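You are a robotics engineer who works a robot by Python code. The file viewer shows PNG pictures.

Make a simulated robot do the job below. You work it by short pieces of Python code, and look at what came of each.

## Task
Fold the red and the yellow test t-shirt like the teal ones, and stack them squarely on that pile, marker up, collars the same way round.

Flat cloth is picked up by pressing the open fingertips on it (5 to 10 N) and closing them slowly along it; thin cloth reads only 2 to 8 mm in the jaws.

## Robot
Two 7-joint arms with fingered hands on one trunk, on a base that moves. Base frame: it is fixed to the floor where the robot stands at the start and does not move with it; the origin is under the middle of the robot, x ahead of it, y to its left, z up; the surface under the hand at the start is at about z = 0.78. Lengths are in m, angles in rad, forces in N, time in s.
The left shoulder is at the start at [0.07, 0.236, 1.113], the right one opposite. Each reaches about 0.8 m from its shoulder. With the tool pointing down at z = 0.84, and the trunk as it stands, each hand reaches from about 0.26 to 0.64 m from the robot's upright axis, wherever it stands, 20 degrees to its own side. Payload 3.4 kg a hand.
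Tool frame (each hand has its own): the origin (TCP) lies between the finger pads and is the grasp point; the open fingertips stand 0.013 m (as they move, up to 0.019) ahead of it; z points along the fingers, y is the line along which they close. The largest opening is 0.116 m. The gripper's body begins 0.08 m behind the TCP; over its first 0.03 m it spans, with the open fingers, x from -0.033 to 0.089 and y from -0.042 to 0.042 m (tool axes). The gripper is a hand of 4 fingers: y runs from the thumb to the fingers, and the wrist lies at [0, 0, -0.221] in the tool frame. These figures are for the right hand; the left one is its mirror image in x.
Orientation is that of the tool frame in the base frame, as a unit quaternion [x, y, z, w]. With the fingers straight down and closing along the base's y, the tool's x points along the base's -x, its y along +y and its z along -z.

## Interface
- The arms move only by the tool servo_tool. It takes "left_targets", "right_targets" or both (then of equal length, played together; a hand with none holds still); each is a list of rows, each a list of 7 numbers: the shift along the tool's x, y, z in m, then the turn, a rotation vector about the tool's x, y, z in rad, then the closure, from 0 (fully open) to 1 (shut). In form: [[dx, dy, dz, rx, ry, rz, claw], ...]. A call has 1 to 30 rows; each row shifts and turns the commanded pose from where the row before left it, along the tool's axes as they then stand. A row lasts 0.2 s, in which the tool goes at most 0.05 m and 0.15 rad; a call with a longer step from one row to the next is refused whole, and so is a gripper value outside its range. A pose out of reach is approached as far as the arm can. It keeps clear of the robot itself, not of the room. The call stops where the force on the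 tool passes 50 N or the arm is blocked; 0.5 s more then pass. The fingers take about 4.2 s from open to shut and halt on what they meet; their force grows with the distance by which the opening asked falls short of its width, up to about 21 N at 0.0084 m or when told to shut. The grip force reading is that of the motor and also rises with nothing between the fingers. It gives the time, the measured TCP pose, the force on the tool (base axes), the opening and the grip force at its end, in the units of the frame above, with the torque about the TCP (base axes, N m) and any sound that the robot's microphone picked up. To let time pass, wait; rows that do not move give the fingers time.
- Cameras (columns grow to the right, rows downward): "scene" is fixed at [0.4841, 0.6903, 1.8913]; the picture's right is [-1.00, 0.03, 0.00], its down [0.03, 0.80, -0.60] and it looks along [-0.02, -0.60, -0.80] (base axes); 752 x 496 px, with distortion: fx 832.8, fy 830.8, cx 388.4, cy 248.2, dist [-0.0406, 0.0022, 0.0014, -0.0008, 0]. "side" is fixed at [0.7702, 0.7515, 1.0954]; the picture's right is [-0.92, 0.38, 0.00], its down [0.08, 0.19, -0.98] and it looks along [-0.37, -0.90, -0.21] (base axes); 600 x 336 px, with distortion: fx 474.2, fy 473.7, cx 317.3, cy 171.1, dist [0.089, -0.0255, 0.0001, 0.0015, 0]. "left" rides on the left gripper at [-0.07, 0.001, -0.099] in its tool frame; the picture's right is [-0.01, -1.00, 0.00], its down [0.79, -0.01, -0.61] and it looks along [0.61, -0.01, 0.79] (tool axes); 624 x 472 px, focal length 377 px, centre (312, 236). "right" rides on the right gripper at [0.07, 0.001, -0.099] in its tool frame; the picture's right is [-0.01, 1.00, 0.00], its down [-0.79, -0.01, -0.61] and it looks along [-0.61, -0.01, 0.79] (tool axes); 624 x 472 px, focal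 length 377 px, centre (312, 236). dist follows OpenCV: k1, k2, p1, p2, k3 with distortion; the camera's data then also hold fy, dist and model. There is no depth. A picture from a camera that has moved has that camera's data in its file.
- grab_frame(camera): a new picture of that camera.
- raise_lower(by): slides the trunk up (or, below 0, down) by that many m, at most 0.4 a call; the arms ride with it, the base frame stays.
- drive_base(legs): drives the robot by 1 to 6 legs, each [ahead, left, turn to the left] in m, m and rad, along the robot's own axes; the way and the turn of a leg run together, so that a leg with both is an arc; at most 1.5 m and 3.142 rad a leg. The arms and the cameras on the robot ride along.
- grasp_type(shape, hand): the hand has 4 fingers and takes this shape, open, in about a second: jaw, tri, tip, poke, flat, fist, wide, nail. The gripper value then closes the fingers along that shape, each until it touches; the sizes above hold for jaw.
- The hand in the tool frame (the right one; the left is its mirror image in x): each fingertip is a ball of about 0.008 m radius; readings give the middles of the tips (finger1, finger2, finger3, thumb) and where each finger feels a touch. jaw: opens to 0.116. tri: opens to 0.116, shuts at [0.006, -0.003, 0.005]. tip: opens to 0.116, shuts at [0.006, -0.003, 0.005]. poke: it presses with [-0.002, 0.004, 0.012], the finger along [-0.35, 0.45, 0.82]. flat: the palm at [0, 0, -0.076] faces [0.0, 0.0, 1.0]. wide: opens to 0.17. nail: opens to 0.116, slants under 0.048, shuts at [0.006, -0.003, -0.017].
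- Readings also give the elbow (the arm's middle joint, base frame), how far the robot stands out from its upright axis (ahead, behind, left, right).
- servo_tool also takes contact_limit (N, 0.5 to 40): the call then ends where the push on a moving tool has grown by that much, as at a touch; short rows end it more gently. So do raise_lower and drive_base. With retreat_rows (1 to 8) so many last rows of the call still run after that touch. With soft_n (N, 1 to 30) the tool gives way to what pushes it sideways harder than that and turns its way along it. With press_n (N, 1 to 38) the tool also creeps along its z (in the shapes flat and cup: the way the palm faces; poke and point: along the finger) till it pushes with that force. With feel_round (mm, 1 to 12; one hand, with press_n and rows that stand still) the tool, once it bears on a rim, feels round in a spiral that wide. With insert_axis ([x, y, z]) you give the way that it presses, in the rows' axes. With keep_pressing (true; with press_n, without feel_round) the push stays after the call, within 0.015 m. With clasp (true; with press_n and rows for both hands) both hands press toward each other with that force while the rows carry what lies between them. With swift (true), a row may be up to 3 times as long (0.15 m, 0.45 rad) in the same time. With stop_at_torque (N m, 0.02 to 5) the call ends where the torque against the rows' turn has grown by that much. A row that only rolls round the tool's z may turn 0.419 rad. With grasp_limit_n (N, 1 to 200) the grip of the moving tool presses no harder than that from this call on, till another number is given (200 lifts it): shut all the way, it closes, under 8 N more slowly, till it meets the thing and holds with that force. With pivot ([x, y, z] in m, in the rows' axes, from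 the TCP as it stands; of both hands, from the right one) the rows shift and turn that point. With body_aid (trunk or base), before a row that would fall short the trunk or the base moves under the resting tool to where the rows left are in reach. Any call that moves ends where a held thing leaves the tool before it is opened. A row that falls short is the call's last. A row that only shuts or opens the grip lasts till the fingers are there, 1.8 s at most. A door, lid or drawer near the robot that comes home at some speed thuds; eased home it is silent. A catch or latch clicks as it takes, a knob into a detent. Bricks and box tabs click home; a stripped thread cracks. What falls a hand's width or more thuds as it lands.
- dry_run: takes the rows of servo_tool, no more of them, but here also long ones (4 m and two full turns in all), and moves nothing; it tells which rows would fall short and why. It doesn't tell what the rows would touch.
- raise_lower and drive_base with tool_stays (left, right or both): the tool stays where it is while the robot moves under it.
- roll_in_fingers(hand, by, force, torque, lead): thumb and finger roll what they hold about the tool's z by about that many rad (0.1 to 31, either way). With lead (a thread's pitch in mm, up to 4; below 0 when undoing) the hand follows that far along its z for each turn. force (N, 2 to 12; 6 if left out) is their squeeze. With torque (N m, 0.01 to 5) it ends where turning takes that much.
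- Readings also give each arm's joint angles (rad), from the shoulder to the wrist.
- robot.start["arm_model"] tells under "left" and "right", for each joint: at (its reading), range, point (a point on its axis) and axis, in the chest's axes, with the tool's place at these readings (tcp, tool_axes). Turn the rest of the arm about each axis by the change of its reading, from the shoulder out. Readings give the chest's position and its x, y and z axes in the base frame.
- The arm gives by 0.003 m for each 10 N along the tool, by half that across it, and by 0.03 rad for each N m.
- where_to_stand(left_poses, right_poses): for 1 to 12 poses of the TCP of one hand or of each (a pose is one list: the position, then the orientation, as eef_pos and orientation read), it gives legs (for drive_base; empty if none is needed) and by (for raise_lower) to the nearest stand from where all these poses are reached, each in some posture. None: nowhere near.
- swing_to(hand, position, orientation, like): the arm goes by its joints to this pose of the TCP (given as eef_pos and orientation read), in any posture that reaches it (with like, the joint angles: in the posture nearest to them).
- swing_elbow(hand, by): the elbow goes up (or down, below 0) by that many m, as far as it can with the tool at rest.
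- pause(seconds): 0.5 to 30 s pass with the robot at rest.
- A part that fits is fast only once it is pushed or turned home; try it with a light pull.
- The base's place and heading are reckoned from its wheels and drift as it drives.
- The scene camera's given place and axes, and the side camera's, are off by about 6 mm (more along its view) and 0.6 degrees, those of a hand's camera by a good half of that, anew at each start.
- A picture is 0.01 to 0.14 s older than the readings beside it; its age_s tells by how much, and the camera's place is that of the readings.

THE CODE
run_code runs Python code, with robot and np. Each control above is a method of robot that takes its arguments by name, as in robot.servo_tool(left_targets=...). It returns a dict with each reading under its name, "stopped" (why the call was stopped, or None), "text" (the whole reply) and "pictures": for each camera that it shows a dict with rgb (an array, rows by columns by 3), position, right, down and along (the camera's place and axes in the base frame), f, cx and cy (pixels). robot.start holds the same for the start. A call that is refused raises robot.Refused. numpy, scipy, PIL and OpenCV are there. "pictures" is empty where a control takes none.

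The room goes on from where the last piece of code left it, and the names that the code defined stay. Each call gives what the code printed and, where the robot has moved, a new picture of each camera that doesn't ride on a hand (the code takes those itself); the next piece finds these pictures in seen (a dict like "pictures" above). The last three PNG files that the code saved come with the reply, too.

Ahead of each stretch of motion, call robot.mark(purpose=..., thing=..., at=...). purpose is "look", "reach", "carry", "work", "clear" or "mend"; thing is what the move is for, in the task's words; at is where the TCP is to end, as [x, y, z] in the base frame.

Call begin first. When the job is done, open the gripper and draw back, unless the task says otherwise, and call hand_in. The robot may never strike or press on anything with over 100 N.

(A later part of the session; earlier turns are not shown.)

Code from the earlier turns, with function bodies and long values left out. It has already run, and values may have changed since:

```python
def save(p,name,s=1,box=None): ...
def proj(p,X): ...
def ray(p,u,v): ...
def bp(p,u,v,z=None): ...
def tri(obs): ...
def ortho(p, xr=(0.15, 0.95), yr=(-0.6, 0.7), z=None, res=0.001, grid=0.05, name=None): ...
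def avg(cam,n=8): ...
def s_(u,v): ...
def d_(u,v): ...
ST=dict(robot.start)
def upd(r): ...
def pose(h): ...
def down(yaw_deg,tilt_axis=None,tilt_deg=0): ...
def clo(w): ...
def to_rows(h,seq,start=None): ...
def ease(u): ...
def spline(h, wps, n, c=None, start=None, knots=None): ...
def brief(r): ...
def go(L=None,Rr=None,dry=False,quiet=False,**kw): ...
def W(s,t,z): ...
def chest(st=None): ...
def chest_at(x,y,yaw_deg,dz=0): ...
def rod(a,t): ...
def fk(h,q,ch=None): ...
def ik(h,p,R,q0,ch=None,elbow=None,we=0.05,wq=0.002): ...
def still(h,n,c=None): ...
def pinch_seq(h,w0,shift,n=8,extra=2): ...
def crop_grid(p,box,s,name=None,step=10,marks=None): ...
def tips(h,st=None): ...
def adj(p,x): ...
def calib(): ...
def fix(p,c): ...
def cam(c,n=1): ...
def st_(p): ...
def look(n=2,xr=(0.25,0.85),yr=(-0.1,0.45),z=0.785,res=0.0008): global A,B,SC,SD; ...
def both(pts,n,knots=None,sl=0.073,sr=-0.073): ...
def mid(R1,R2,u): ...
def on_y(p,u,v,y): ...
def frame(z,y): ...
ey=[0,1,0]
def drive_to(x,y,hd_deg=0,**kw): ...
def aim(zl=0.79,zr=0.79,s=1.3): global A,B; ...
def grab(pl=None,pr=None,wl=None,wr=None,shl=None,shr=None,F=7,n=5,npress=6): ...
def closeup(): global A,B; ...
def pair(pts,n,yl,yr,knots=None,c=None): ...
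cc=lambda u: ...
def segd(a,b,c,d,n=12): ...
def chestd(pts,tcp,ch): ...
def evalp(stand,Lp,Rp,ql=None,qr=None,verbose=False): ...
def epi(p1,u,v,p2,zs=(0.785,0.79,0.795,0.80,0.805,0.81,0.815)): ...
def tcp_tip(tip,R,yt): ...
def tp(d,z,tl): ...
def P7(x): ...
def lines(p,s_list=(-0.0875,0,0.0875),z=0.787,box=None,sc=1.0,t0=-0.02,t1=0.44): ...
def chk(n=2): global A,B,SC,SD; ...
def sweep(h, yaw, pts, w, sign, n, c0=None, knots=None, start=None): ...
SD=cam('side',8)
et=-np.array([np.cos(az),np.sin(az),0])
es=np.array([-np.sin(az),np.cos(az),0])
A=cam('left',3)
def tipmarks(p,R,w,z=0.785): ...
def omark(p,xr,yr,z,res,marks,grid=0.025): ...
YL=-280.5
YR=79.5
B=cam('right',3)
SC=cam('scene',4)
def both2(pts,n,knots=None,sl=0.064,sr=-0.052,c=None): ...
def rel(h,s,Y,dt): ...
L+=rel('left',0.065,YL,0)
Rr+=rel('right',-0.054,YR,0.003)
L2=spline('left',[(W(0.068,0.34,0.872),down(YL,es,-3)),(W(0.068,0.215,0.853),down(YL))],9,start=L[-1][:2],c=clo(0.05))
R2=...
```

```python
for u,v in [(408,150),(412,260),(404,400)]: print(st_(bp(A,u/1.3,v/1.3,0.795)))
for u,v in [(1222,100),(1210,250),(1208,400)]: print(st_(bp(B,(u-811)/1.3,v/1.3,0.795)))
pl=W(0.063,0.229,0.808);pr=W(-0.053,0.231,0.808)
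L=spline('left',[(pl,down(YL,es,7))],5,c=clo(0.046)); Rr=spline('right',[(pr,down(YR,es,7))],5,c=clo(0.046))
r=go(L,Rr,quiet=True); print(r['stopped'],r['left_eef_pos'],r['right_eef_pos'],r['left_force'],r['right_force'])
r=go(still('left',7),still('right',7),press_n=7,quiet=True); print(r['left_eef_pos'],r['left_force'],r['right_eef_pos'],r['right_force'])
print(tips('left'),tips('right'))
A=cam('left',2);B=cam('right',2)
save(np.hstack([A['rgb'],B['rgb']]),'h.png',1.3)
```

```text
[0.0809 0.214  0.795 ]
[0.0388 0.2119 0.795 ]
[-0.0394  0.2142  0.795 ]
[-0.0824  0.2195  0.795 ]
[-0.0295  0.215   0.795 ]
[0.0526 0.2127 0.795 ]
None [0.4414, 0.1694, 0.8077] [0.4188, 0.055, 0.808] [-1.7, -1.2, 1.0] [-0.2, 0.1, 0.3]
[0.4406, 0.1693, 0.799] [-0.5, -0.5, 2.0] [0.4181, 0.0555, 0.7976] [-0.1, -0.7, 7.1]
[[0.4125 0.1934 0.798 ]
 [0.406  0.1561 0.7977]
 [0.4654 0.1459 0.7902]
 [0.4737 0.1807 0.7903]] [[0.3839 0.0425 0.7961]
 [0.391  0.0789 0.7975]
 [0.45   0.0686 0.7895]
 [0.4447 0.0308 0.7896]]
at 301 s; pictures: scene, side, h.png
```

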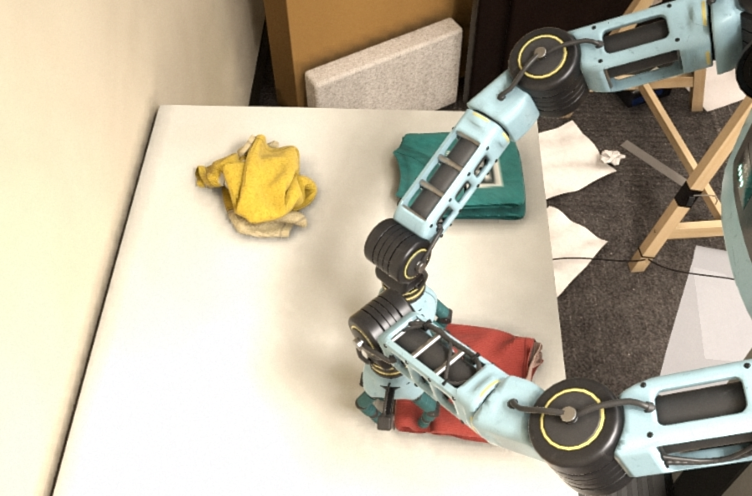

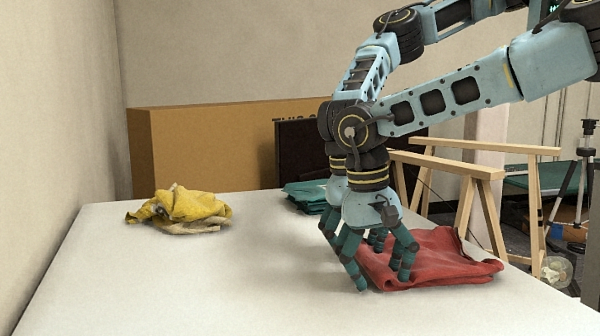

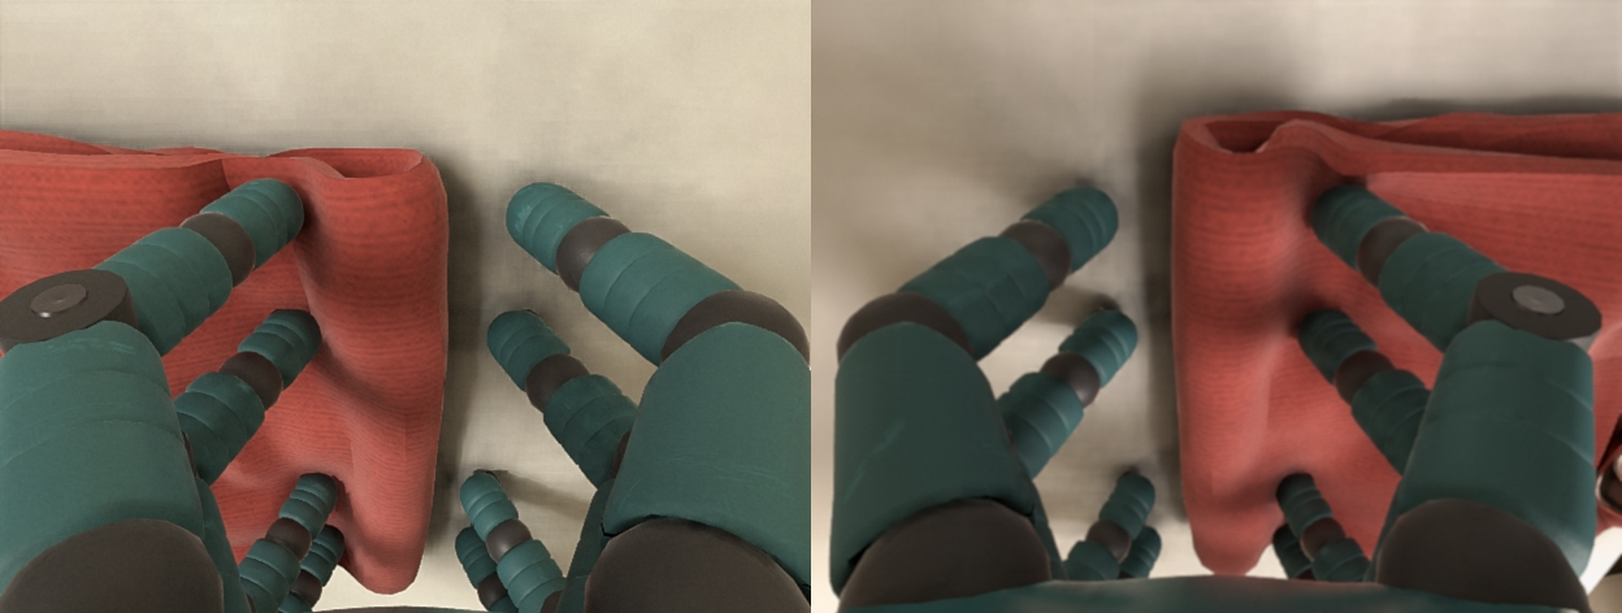

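```python
r=go(still('left',3)+pinch_seq('left',0.046,et*0.021,n=10),still('right',3)+pinch_seq('right',0.046,et*0.021,n=10),press_n=7)
print(r['left_fingertips'],r['right_fingertips'])
closeup()
SD=cam('side',3);crop_grid(SD,(325,205,515,305),8,'c.png',step=10)
```

```text
t 303.7 stopped: None base [-0.0578, 0.1489, -0.101] chest z 1.2713
  left [0.4198, 0.1726, 0.797] F [0.5, -2.1, 6.2] w 0.0168 g 21.3 q [1.049, 0.229, -1.593, 1.066, 1.26, -1.295, -2.335] elb [0.272, 0.392, 1.135]
  right [0.397, 0.0588, 0.7966] F [1.9, 0.2, 6.6] w 0.0172 g 20.9 q [1.206, 0.187, -1.883, 1.094, -1.627, 1.136, 1.042] elb [0.236, -0.138, 1.165]
  | left joints allow a turn about the tool's z of: [0.698, -5.76]
  | right joints allow a turn about the tool's z of: [1.92, -4.014]
[[-0.0192, 0.009, 0.0007], [0.0189, 0.0102, 0.0015], [0.0186, -0.0103, 0.0015], [-0.0181, -0.0118, 0.0018]] [[0.0194, 0.0082, 0.0011], [-0.0186, 0.0104, 0.0023], [-0.019, -0.0097, 0.002], [0.0197, -0.0115, 0.002]]
at 304 s; pictures: scene, side, h.png, c.png
```

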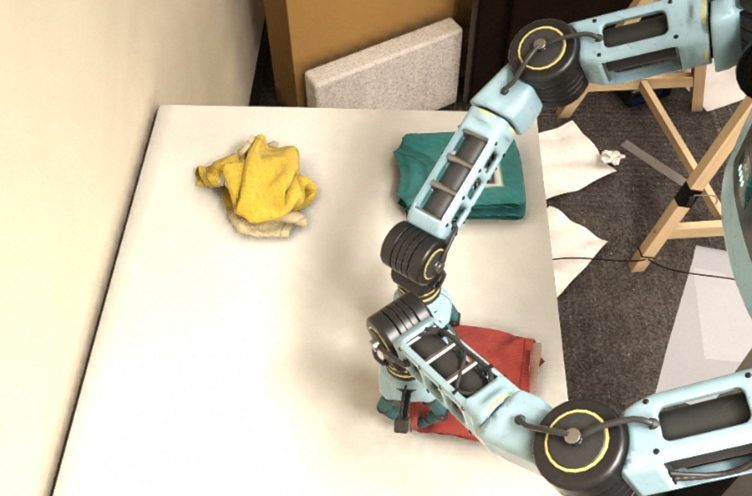

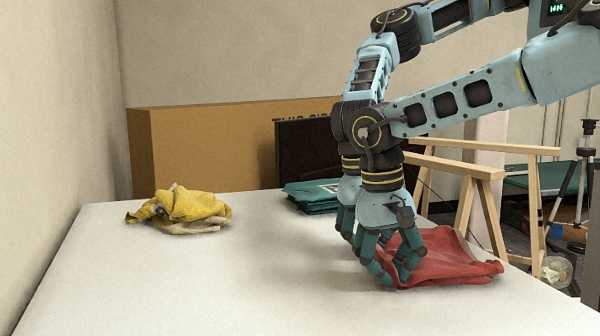

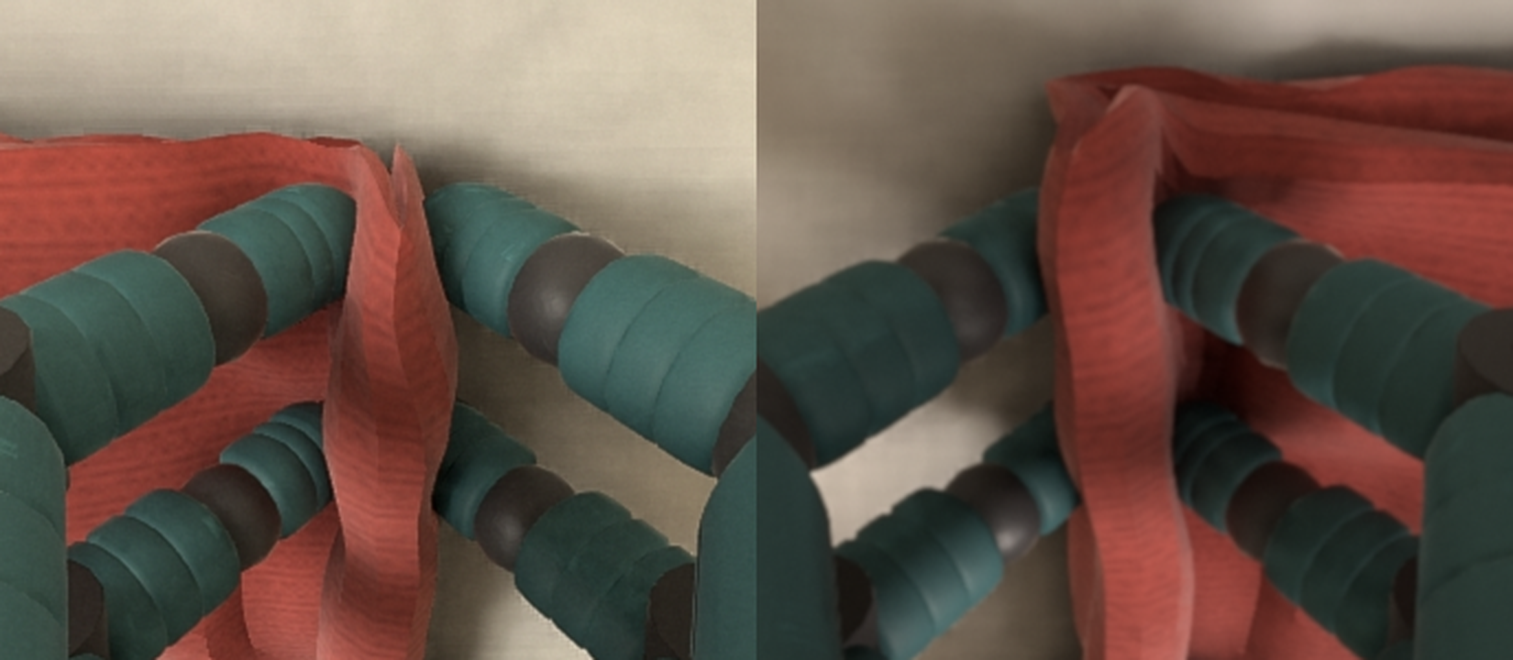

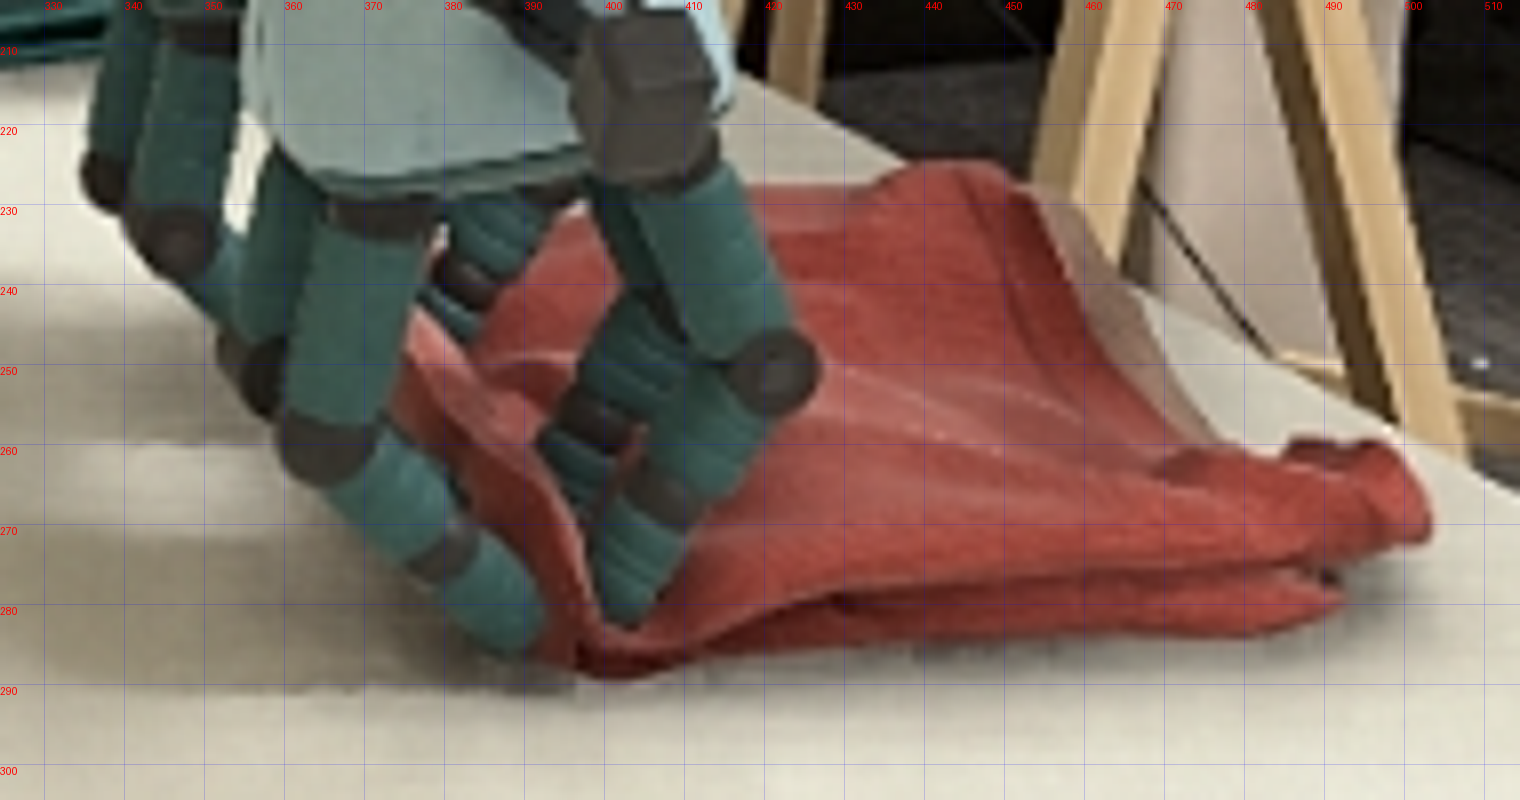

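```python
robot.mark(purpose="carry",thing="red t-shirt, folded, to the teal pile",at=[0.25,-0.271,0.84])
def rf(a,l,z):
    bx,by,th=ST['robot x, y, heading']; return np.array([bx+a*np.cos(th)-l*np.sin(th),by+a*np.sin(th)+l*np.cos(th),z])
hd=np.degrees(ST['robot x, y, heading'][2]); lv=rf(0,1,0)-rf(0,0,0)
pl,_=pose('left');pr,_=pose('right')
L=spline('left',[(pl+et*0.012+[0,0,0.10],down(YL+1,es,-2)),(rf(0.55,0.0585,1.045),down(-270+hd,lv,-20))],11)
Rr=spline('right',[(pr+et*0.012+[0,0,0.10],down(YR+1,es,-2)),(rf(0.55,-0.0585,1.045),down(90+hd,lv,-20))],11)
d=go(L,Rr,dry=True)
if 'every row is in reach' in d['text']:
    r=go(L,Rr)
    if r['stopped'] is None and min(r['left_width'],r['right_width'])>0.012:
        r=drive_to(-0.16,-0.269,0)
A=cam('left',1);B=cam('right',1);SC=cam('scene',1);SD=cam('side',1)
save(np.hstack([A['rgb'],B['rgb']]),'h.png',1.3)
crop_grid(SD,(240,60,460,240),6,'c.png',step=20)
```

```text
left_targets n 11 max step 0.037 0.073
right_targets n 11 max step 0.038 0.072
every row is in reach
left fingertips at the last pose, as now bent (base frame): [[0.489, 0.172, 1.039], [0.485, 0.135, 1.038], [0.504, 0.133, 1.045], [0.509, 0.169, 1.045]]
right fingertips at the last pose, as now bent (base frame): [[0.473, 0.017, 1.039], [0.475, 0.055, 1.038], [0.494, 0.053, 1.045], [0.492, 0.015, 1.045]]
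t 306.7 stopped: None base [-0.0578, 0.1489, -0.101] chest z 1.2711
  left [0.4951, 0.1523, 1.0432] F [-0.6, -1.4, 0.7] w 0.0148 g 20.9 q [1.419, 0.421, -1.44, 1.604, 1.115, -1.51, -1.972] elb [0.3, 0.44, 1.235]
  right [0.4829, 0.0352, 1.0434] F [1.2, 1.1, 0.3] w 0.016 g 21.3 q [1.705, 0.443, -1.787, 1.632, -1.791, 1.278, 1.241] elb [0.234, -0.206, 1.3]
  | left joints allow a turn about the tool's z of: [1.047, -5.76]
  | right joints allow a turn about the tool's z of: [1.745, -4.189]
t 309.9 stopped: None base [-0.1668, -0.2712, -0.014] chest z 1.2711
  left [0.3881, -0.2212, 1.043] F [0.1, -1.0, 0.6] w 0.0148 g 21.4 q [1.419, 0.421, -1.44, 1.606, 1.115, -1.51, -1.972] elb [0.168, 0.049, 1.235]
  right [0.3861, -0.3389, 1.0428] F [1.5, 0.9, 0.4] w 0.016 g 20.8 q [1.703, 0.445, -1.787, 1.632, -1.792, 1.276, 1.244] elb [0.16, -0.601, 1.3]
at 310 s; pictures: scene, side, h.png, c.png
```

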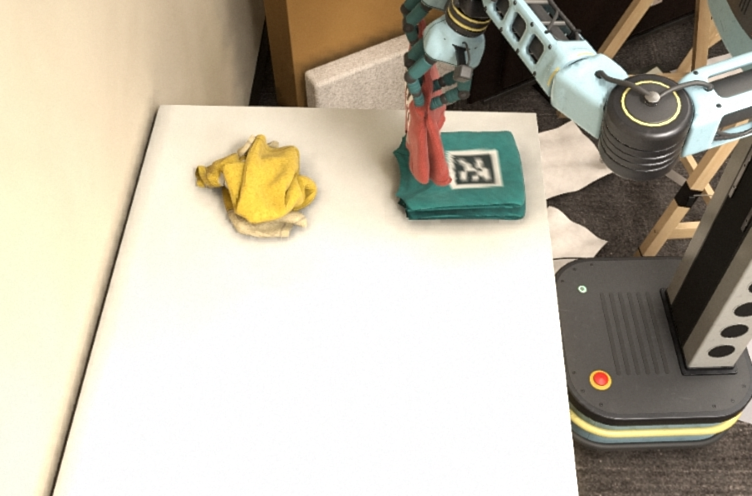

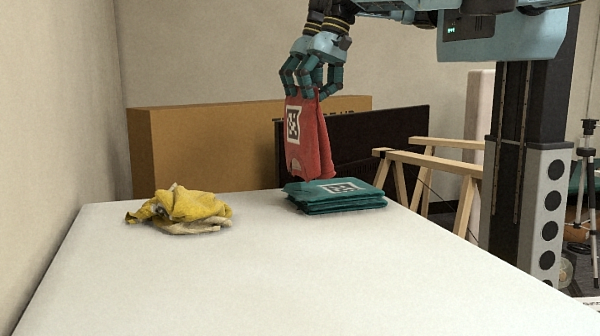

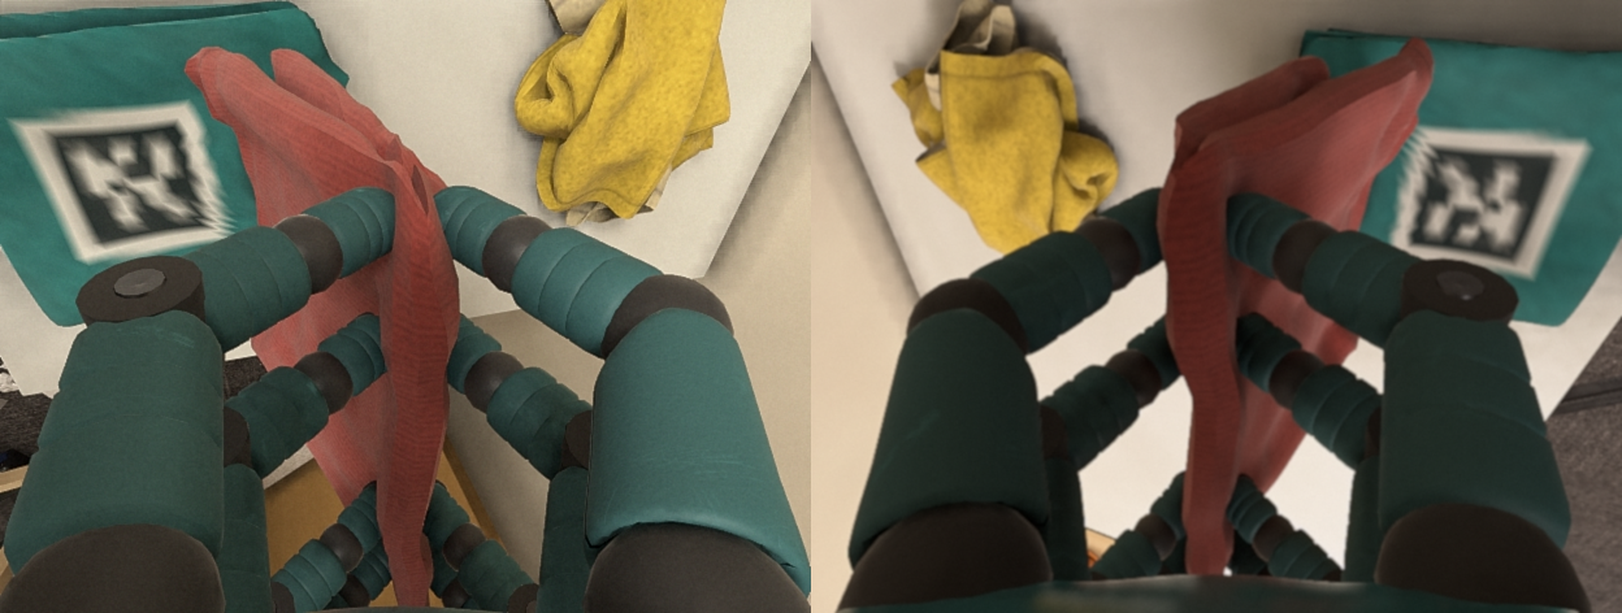

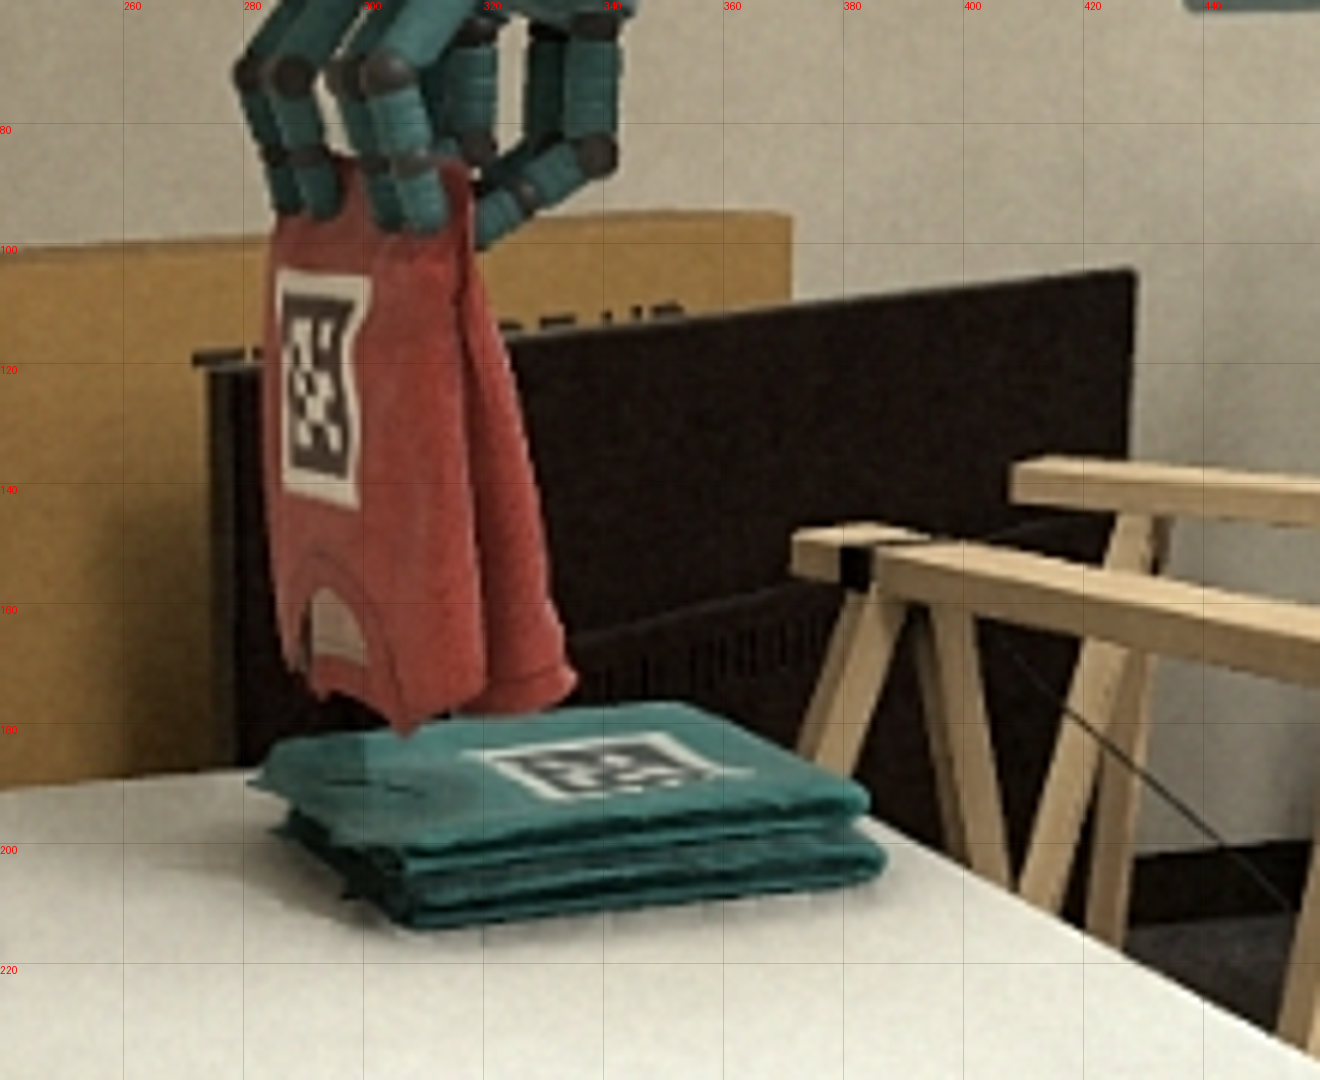

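```python
for nm,(u,v),y in [('collarL',(306.5,182),-0.23),('shoulderL',(320,175),-0.195),('hemL',(335,175),-0.2),('hem mid',(322,178.5),-0.22),('creaseL',(317,87),-0.19),('marker top',(301,106),-0.24)]:
    print(nm,on_y(SD,u,v,y))
print('tips true?',[proj(SD,t).round(1) for t in tips('left')])
f=lambda p,u,v,z,o=0: bp(p,(u-o)/1.3,v/1.3,z).round(4)
print('A pile top edge',f(A,10,38,0.815),f(A,150,22,0.815),f(A,296,8,0.815),'collar',f(A,348,76,0.815))
print('A marker',[f(A,u,v,0.817) for u,v in [(8,120),(192,100),(75,268)]])
print('B pile top edge',f(B,1305,34,0.815,811),f(B,1500,52,0.815,811),f(B,1610,58,0.815,811),'far corner',f(B,1560,322,0.815,811))
print('B marker',[f(B,u,v,0.817,811) for u,v in [(1590,142),(1535,277),(1420,127)]])
for u,v in [(451,150),(498,149),(502,187),(450,189)]: print('SC marker',bp(SC,u,v,0.817))
print('red corners A',f(A,200,50,0.865),f(A,280,50,0.865),'B',f(B,1420,42,0.865,811),f(B,1322,60,0.865,811))
```

```text
collarL [ 0.401 -0.23   0.846]
shoulderL [ 0.383 -0.195  0.868]
hemL [ 0.344 -0.2    0.864]
hem mid [ 0.367 -0.22   0.854]
creaseL [ 0.392 -0.19   1.06 ]
marker top [ 0.409 -0.24   1.017]
tips true? [array([319.4,  96.5]), array([313.3,  96.2]), array([305.3,  93.6]), array([311.2,  94.7])]
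A pile top edge [ 0.2629 -0.1921  0.815 ] [ 0.3278 -0.188   0.815 ] [ 0.4045 -0.1845  0.815 ] collar [ 0.4316 -0.2217  0.815 ]
A marker [array([ 0.2467, -0.2292,  0.817 ]), array([ 0.3387, -0.2272,  0.817 ]), array([ 0.2445, -0.3212,  0.817 ])]
B pile top edge [ 0.4127 -0.3615  0.815 ] [ 0.3084 -0.3563  0.815 ] [ 0.2583 -0.3555  0.815 ] far corner [ 0.2228 -0.1943  0.815 ]
B marker [array([ 0.2518, -0.3148,  0.817 ]), array([ 0.2491, -0.2269,  0.817 ]), array([ 0.3393, -0.3153,  0.817 ])]
SC marker [ 0.3323 -0.3143  0.817 ]
SC marker [ 0.2493 -0.3144  0.817 ]
SC marker [ 0.2526 -0.2261  0.817 ]
SC marker [ 0.3413 -0.2243  0.817 ]
red corners A [ 0.3501 -0.1944  0.865 ] [ 0.3867 -0.1966  0.865 ] B [ 0.3494 -0.3674  0.865 ] [ 0.3936 -0.3579  0.865 ]
at 310 s; pictures: none, as the robot has not moved
```

```python
yl,yr=-0.272+0.0588,-0.272-0.0588
La,Ra=pair([(0.44,1.035,24),(0.472,1.003,28)],6,yl,yr)
L=La+spline('left',[(np.array([x,yl,z]),down(-270,ey,-p)) for x,z,p in [(0.455,0.985,30),(0.39,0.963,35),(0.32,0.922,40),(0.268,0.875,44),(0.245,0.846,47)]],17,start=La[-1][:2])
Rr=Ra+spline('right',[(np.array([x,yr,z]),down(90,ey,-p)) for x,z,p in [(0.455,0.985,30),(0.39,0.963,35),(0.32,0.922,40),(0.268,0.875,44),(0.245,0.846,47)]],17,start=Ra[-1][:2])
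d=go(L,Rr,dry=True)
if 'every row is in reach' in d['text']:
    r=go(L[:14],Rr[:14])
    SD=cam('side',2);crop_grid(SD,(240,80,460,240),6,'c.png',step=20)
    A=cam('left',1);B=cam('right',1);save(np.hstack([A['rgb'],B['rgb']]),'h.png',1.3)
```

```text
left_targets n 23 max step 0.027 0.037
right_targets n 23 max step 0.027 0.038
every row is in reach
left fingertips at the last pose, as now bent (base frame): [[0.241, -0.194, 0.839], [0.241, -0.232, 0.838], [0.255, -0.232, 0.852], [0.256, -0.195, 0.853]]
right fingertips at the last pose, as now bent (base frame): [[0.24, -0.349, 0.84], [0.24, -0.311, 0.838], [0.254, -0.311, 0.852], [0.255, -0.349, 0.853]]
t 314.1 stopped: None base [-0.1668, -0.2713, -0.012] chest z 1.2712
  left [0.3596, -0.2128, 0.9475] F [1.2, 0.0, 2.0] w 0.0144 g 20.8 q [1.218, 0.529, -1.653, 1.869, 0.543, -1.339, -1.616] elb [0.144, 0.0771, 1.182]
  right [0.3588, -0.3304, 0.948] F [2.5, 1.2, 0.9] w 0.0152 g 21.0 q [1.543, 0.436, -1.998, 1.857, -2.436, 1.176, 1.738] elb [0.161, -0.601, 1.252]
  | left joints allow a turn about the tool's z of: [2.094, -4.887]
  | right joints allow a turn about the tool's z of: [1.745, -5.236]
at 314 s; pictures: scene, side, c.png, h.png
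```

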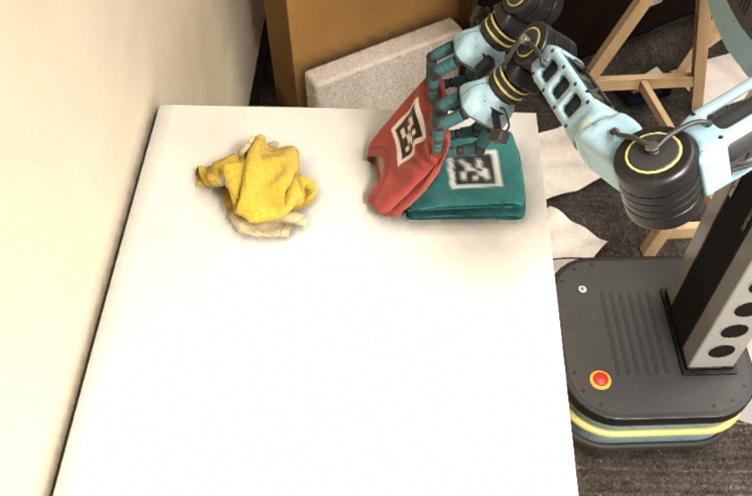

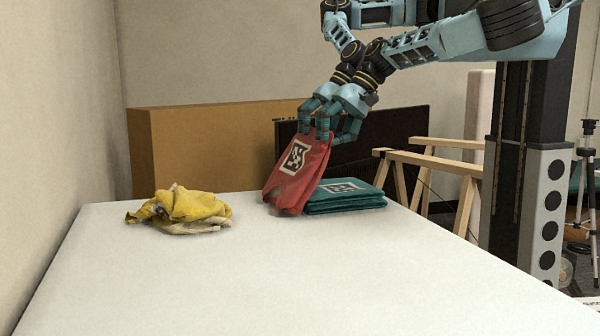

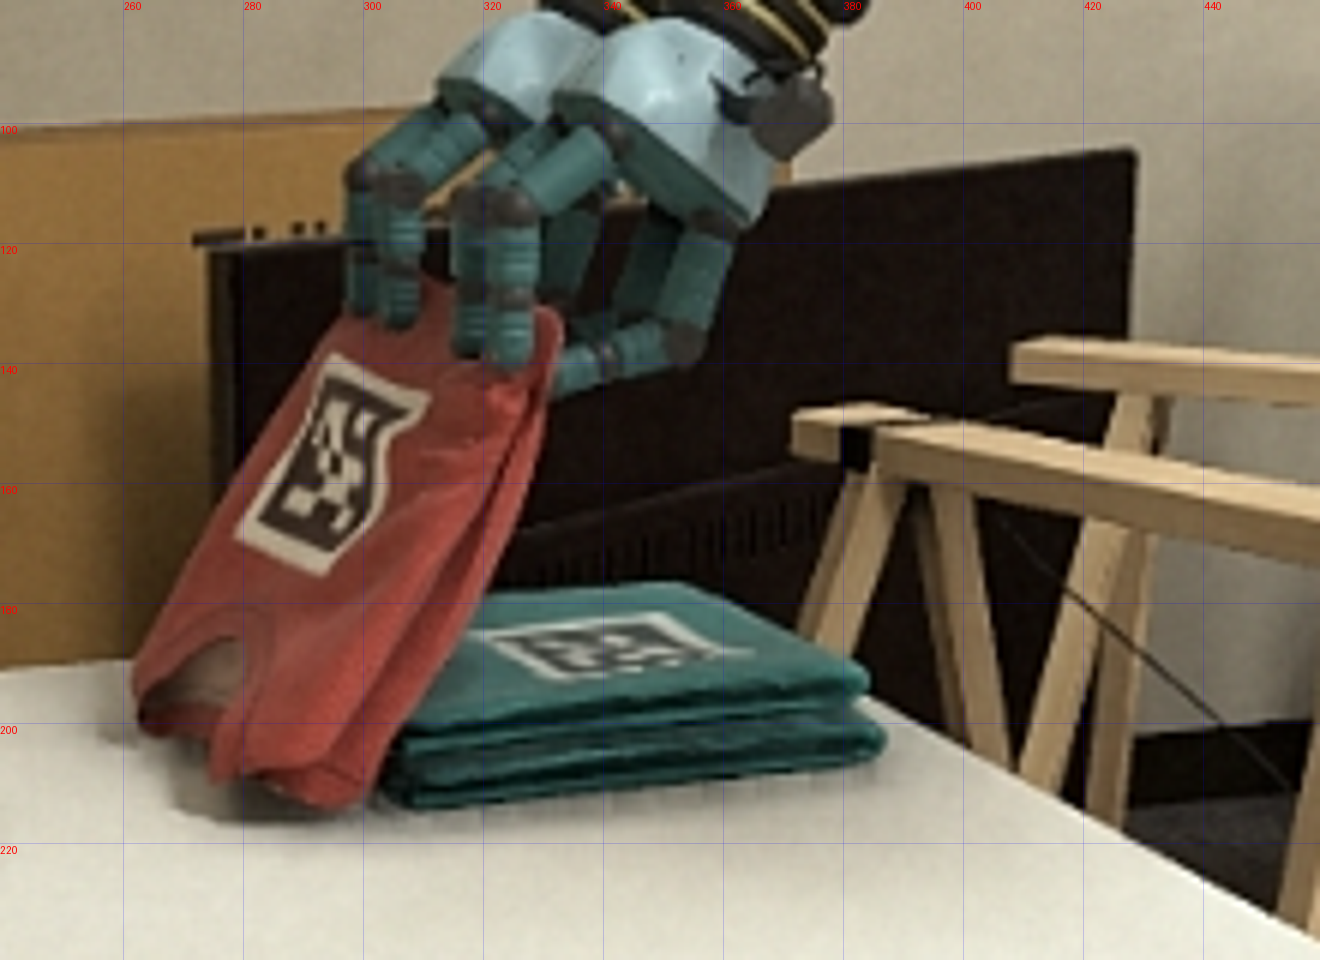

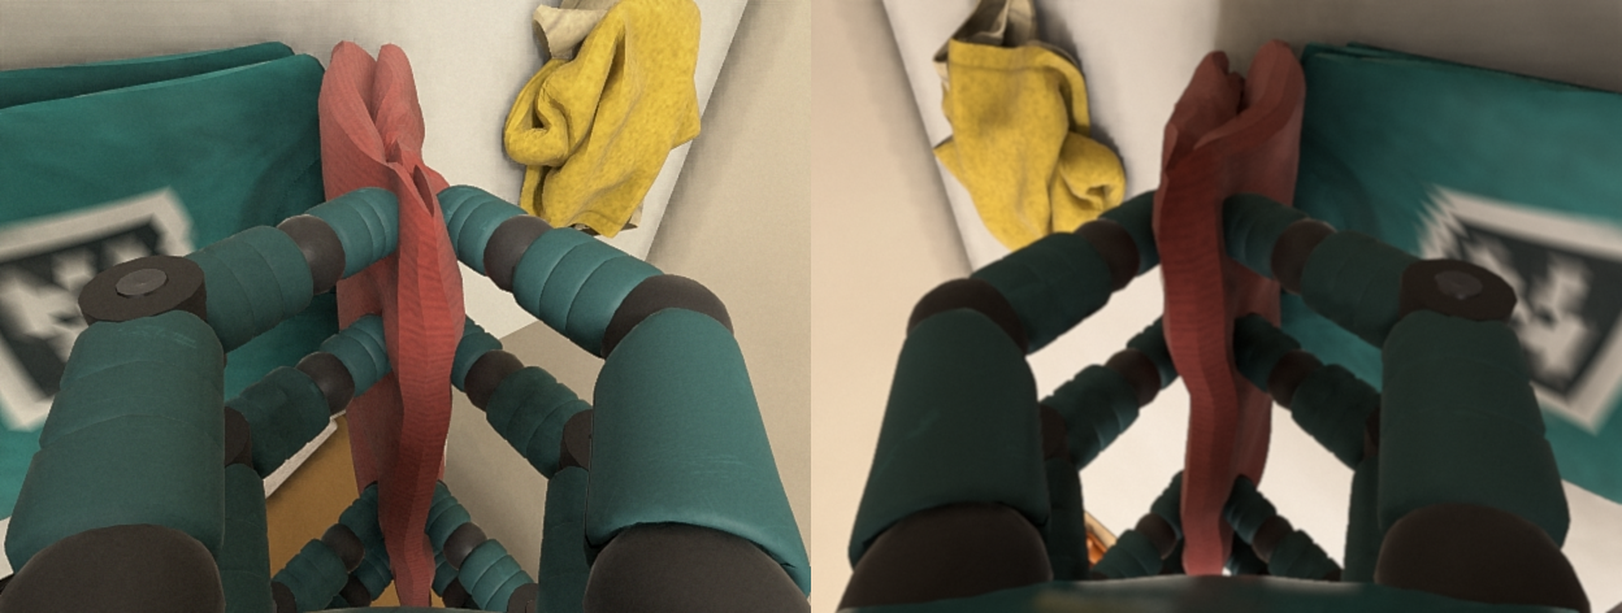

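```python
L,Rr=pair([(0.32,0.922,40),(0.268,0.875,44),(0.245,0.846,47)],10,yl,yr)
r=go(L,Rr)
def pile_view(n=3):
    global A,B,SC,SD
    A=cam('left',n);B=cam('right',n);SC=cam('scene',n);SD=cam('side',n)
    save(np.hstack([A['rgb'],B['rgb']]),'h.png',1.3)
    crop_grid(SD,(260,140,420,230),8,'c.png',step=20)
    save(ortho(SC,xr=(0.15,0.5),yr=(-0.42,-0.12),z=0.83,res=0.0004,grid=0.025),'o.png')
pile_view()
```

```text
t 316.6 stopped: None base [-0.1668, -0.2713, -0.012] chest z 1.2714
  left [0.2451, -0.2123, 0.846] F [1.5, -0.8, 1.9] w 0.0144 g 20.5 q [0.934, 0.485, -1.944, 1.958, -0.065, -1.48, -1.234] elb [0.108, 0.068, 1.112]
  right [0.2454, -0.3307, 0.8466] F [2.8, 1.7, 1.6] w 0.0152 g 20.9 q [1.435, 0.14, -2.449, 1.96, -2.859, 1.395, 2.429] elb [0.171, -0.529, 1.213]
  | left joints allow a turn about the tool's z of: [2.443, -5.411]
  | right joints allow a turn about the tool's z of: [0.524, -5.585]
at 317 s; pictures: scene, side, h.png, c.png, o.png
```

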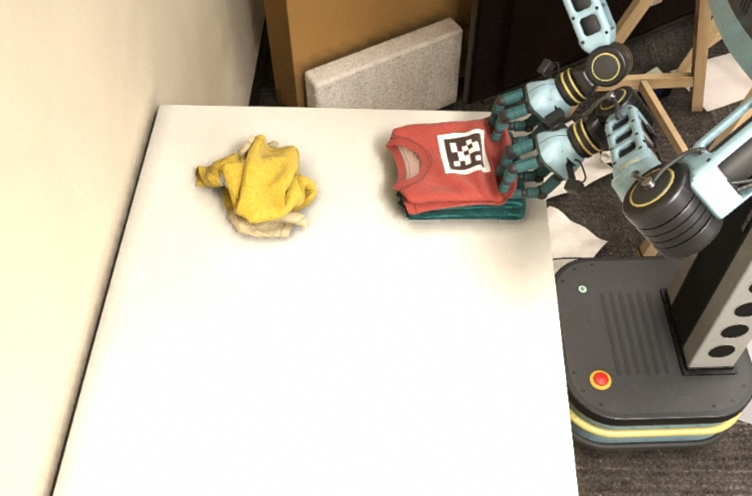

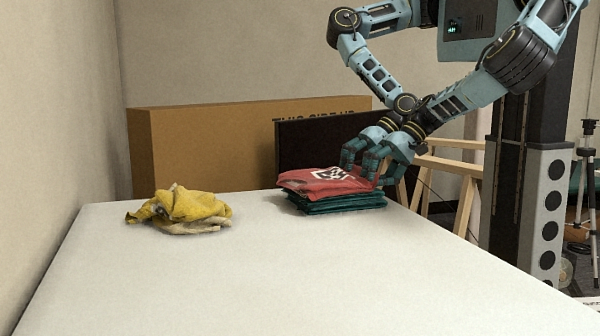

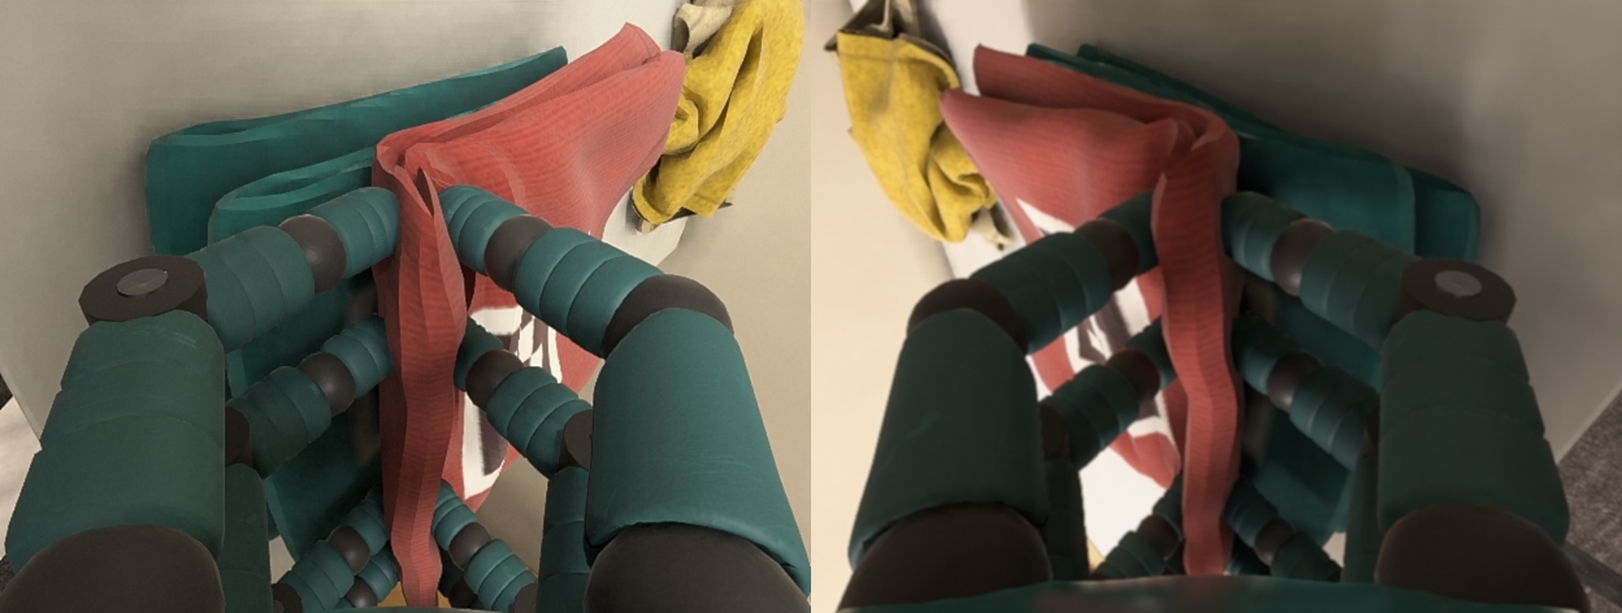

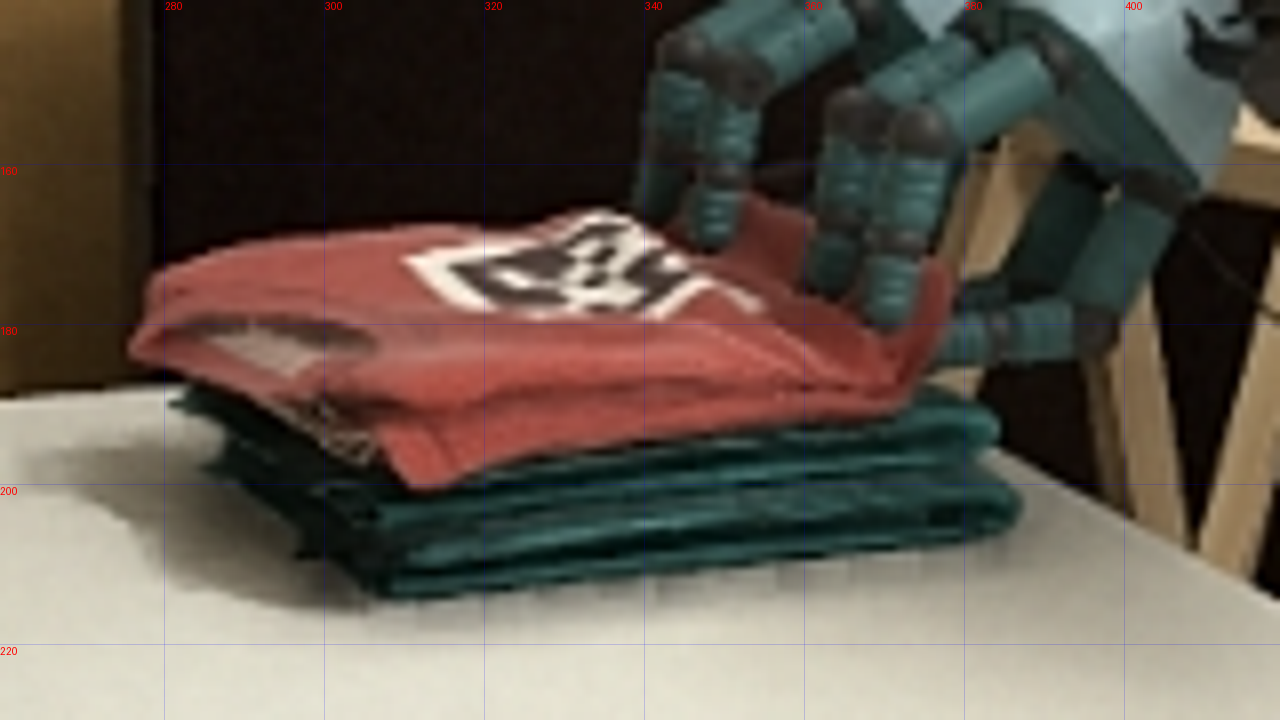

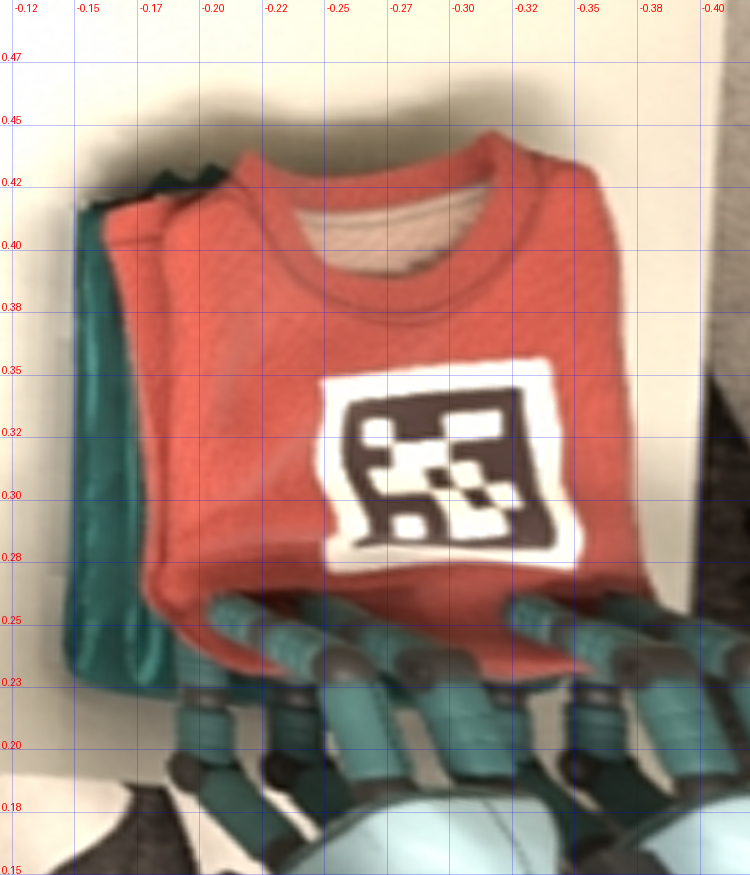

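```python
def relp(Y,y,dx):
    pts=[(0.241,0.845,46,0),(0.237,0.843,45,0),(0.236,0.843,45,0),(0.235,0.845,44,0.010),(0.233,0.847,43,0.017),(0.228,0.849,41,0.023),(0.217,0.851,38,0.028),(0.203,0.854,34,0.032),(0.190,0.860,30,0.034),(0.182,0.874,26,0.034),(0.18,0.892,23,0.034)]
    return [(np.array([x+dx*min(1,(i+1)/2),y,z]),down(Y,ey,-p),clo(w)) for i,(x,z,p,w) in enumerate(pts)]
L=relp(-270,yl,0.0);Rr=relp(90,yr,-0.007)
d=go(L,Rr,dry=True)
if 'every row is in reach' in d['text']:
    r=go(L[:3],Rr[:3],quiet=True)
    robot.mark(purpose="clear",thing="red t-shirt",at=list(L[-1][0]))
    r=go(L[3:],Rr[3:])
    pile_view()
```

```text
left_targets n 11 max step 0.018 0.07
right_targets n 11 max step 0.018 0.07
every row is in reach
left fingertips at the last pose, as now bent (base frame): [[0.174, -0.194, 0.888], [0.173, -0.232, 0.888], [0.193, -0.232, 0.893], [0.193, -0.195, 0.894]]
right fingertips at the last pose, as now bent (base frame): [[0.167, -0.35, 0.887], [0.165, -0.312, 0.886], [0.184, -0.312, 0.892], [0.185, -0.35, 0.893]]
t 325.2 stopped: None base [-0.1668, -0.2713, -0.012] chest z 1.272
  left [0.1798, -0.2139, 0.8921] F [0.6, -0.8, 1.7] w 0.0339 g 0.0 q [0.998, 0.569, -1.74, 2.215, 0.494, -1.569, -1.398] elb [0.114, 0.087, 1.135]
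  right [0.1736, -0.3315, 0.8917] F [1.1, 0.2, 0.5] w 0.0339 g 0.1 q [1.63, 0.293, -2.278, 2.227, -2.372, 1.213, 2.196] elb [0.171, -0.567, 1.27]
  | left joints allow a turn about the tool's z of: [2.443, -5.236]
  | right joints allow a turn about the tool's z of: [1.571, -5.585]
at 325 s; pictures: scene, side, h.png, c.png, o.png
```

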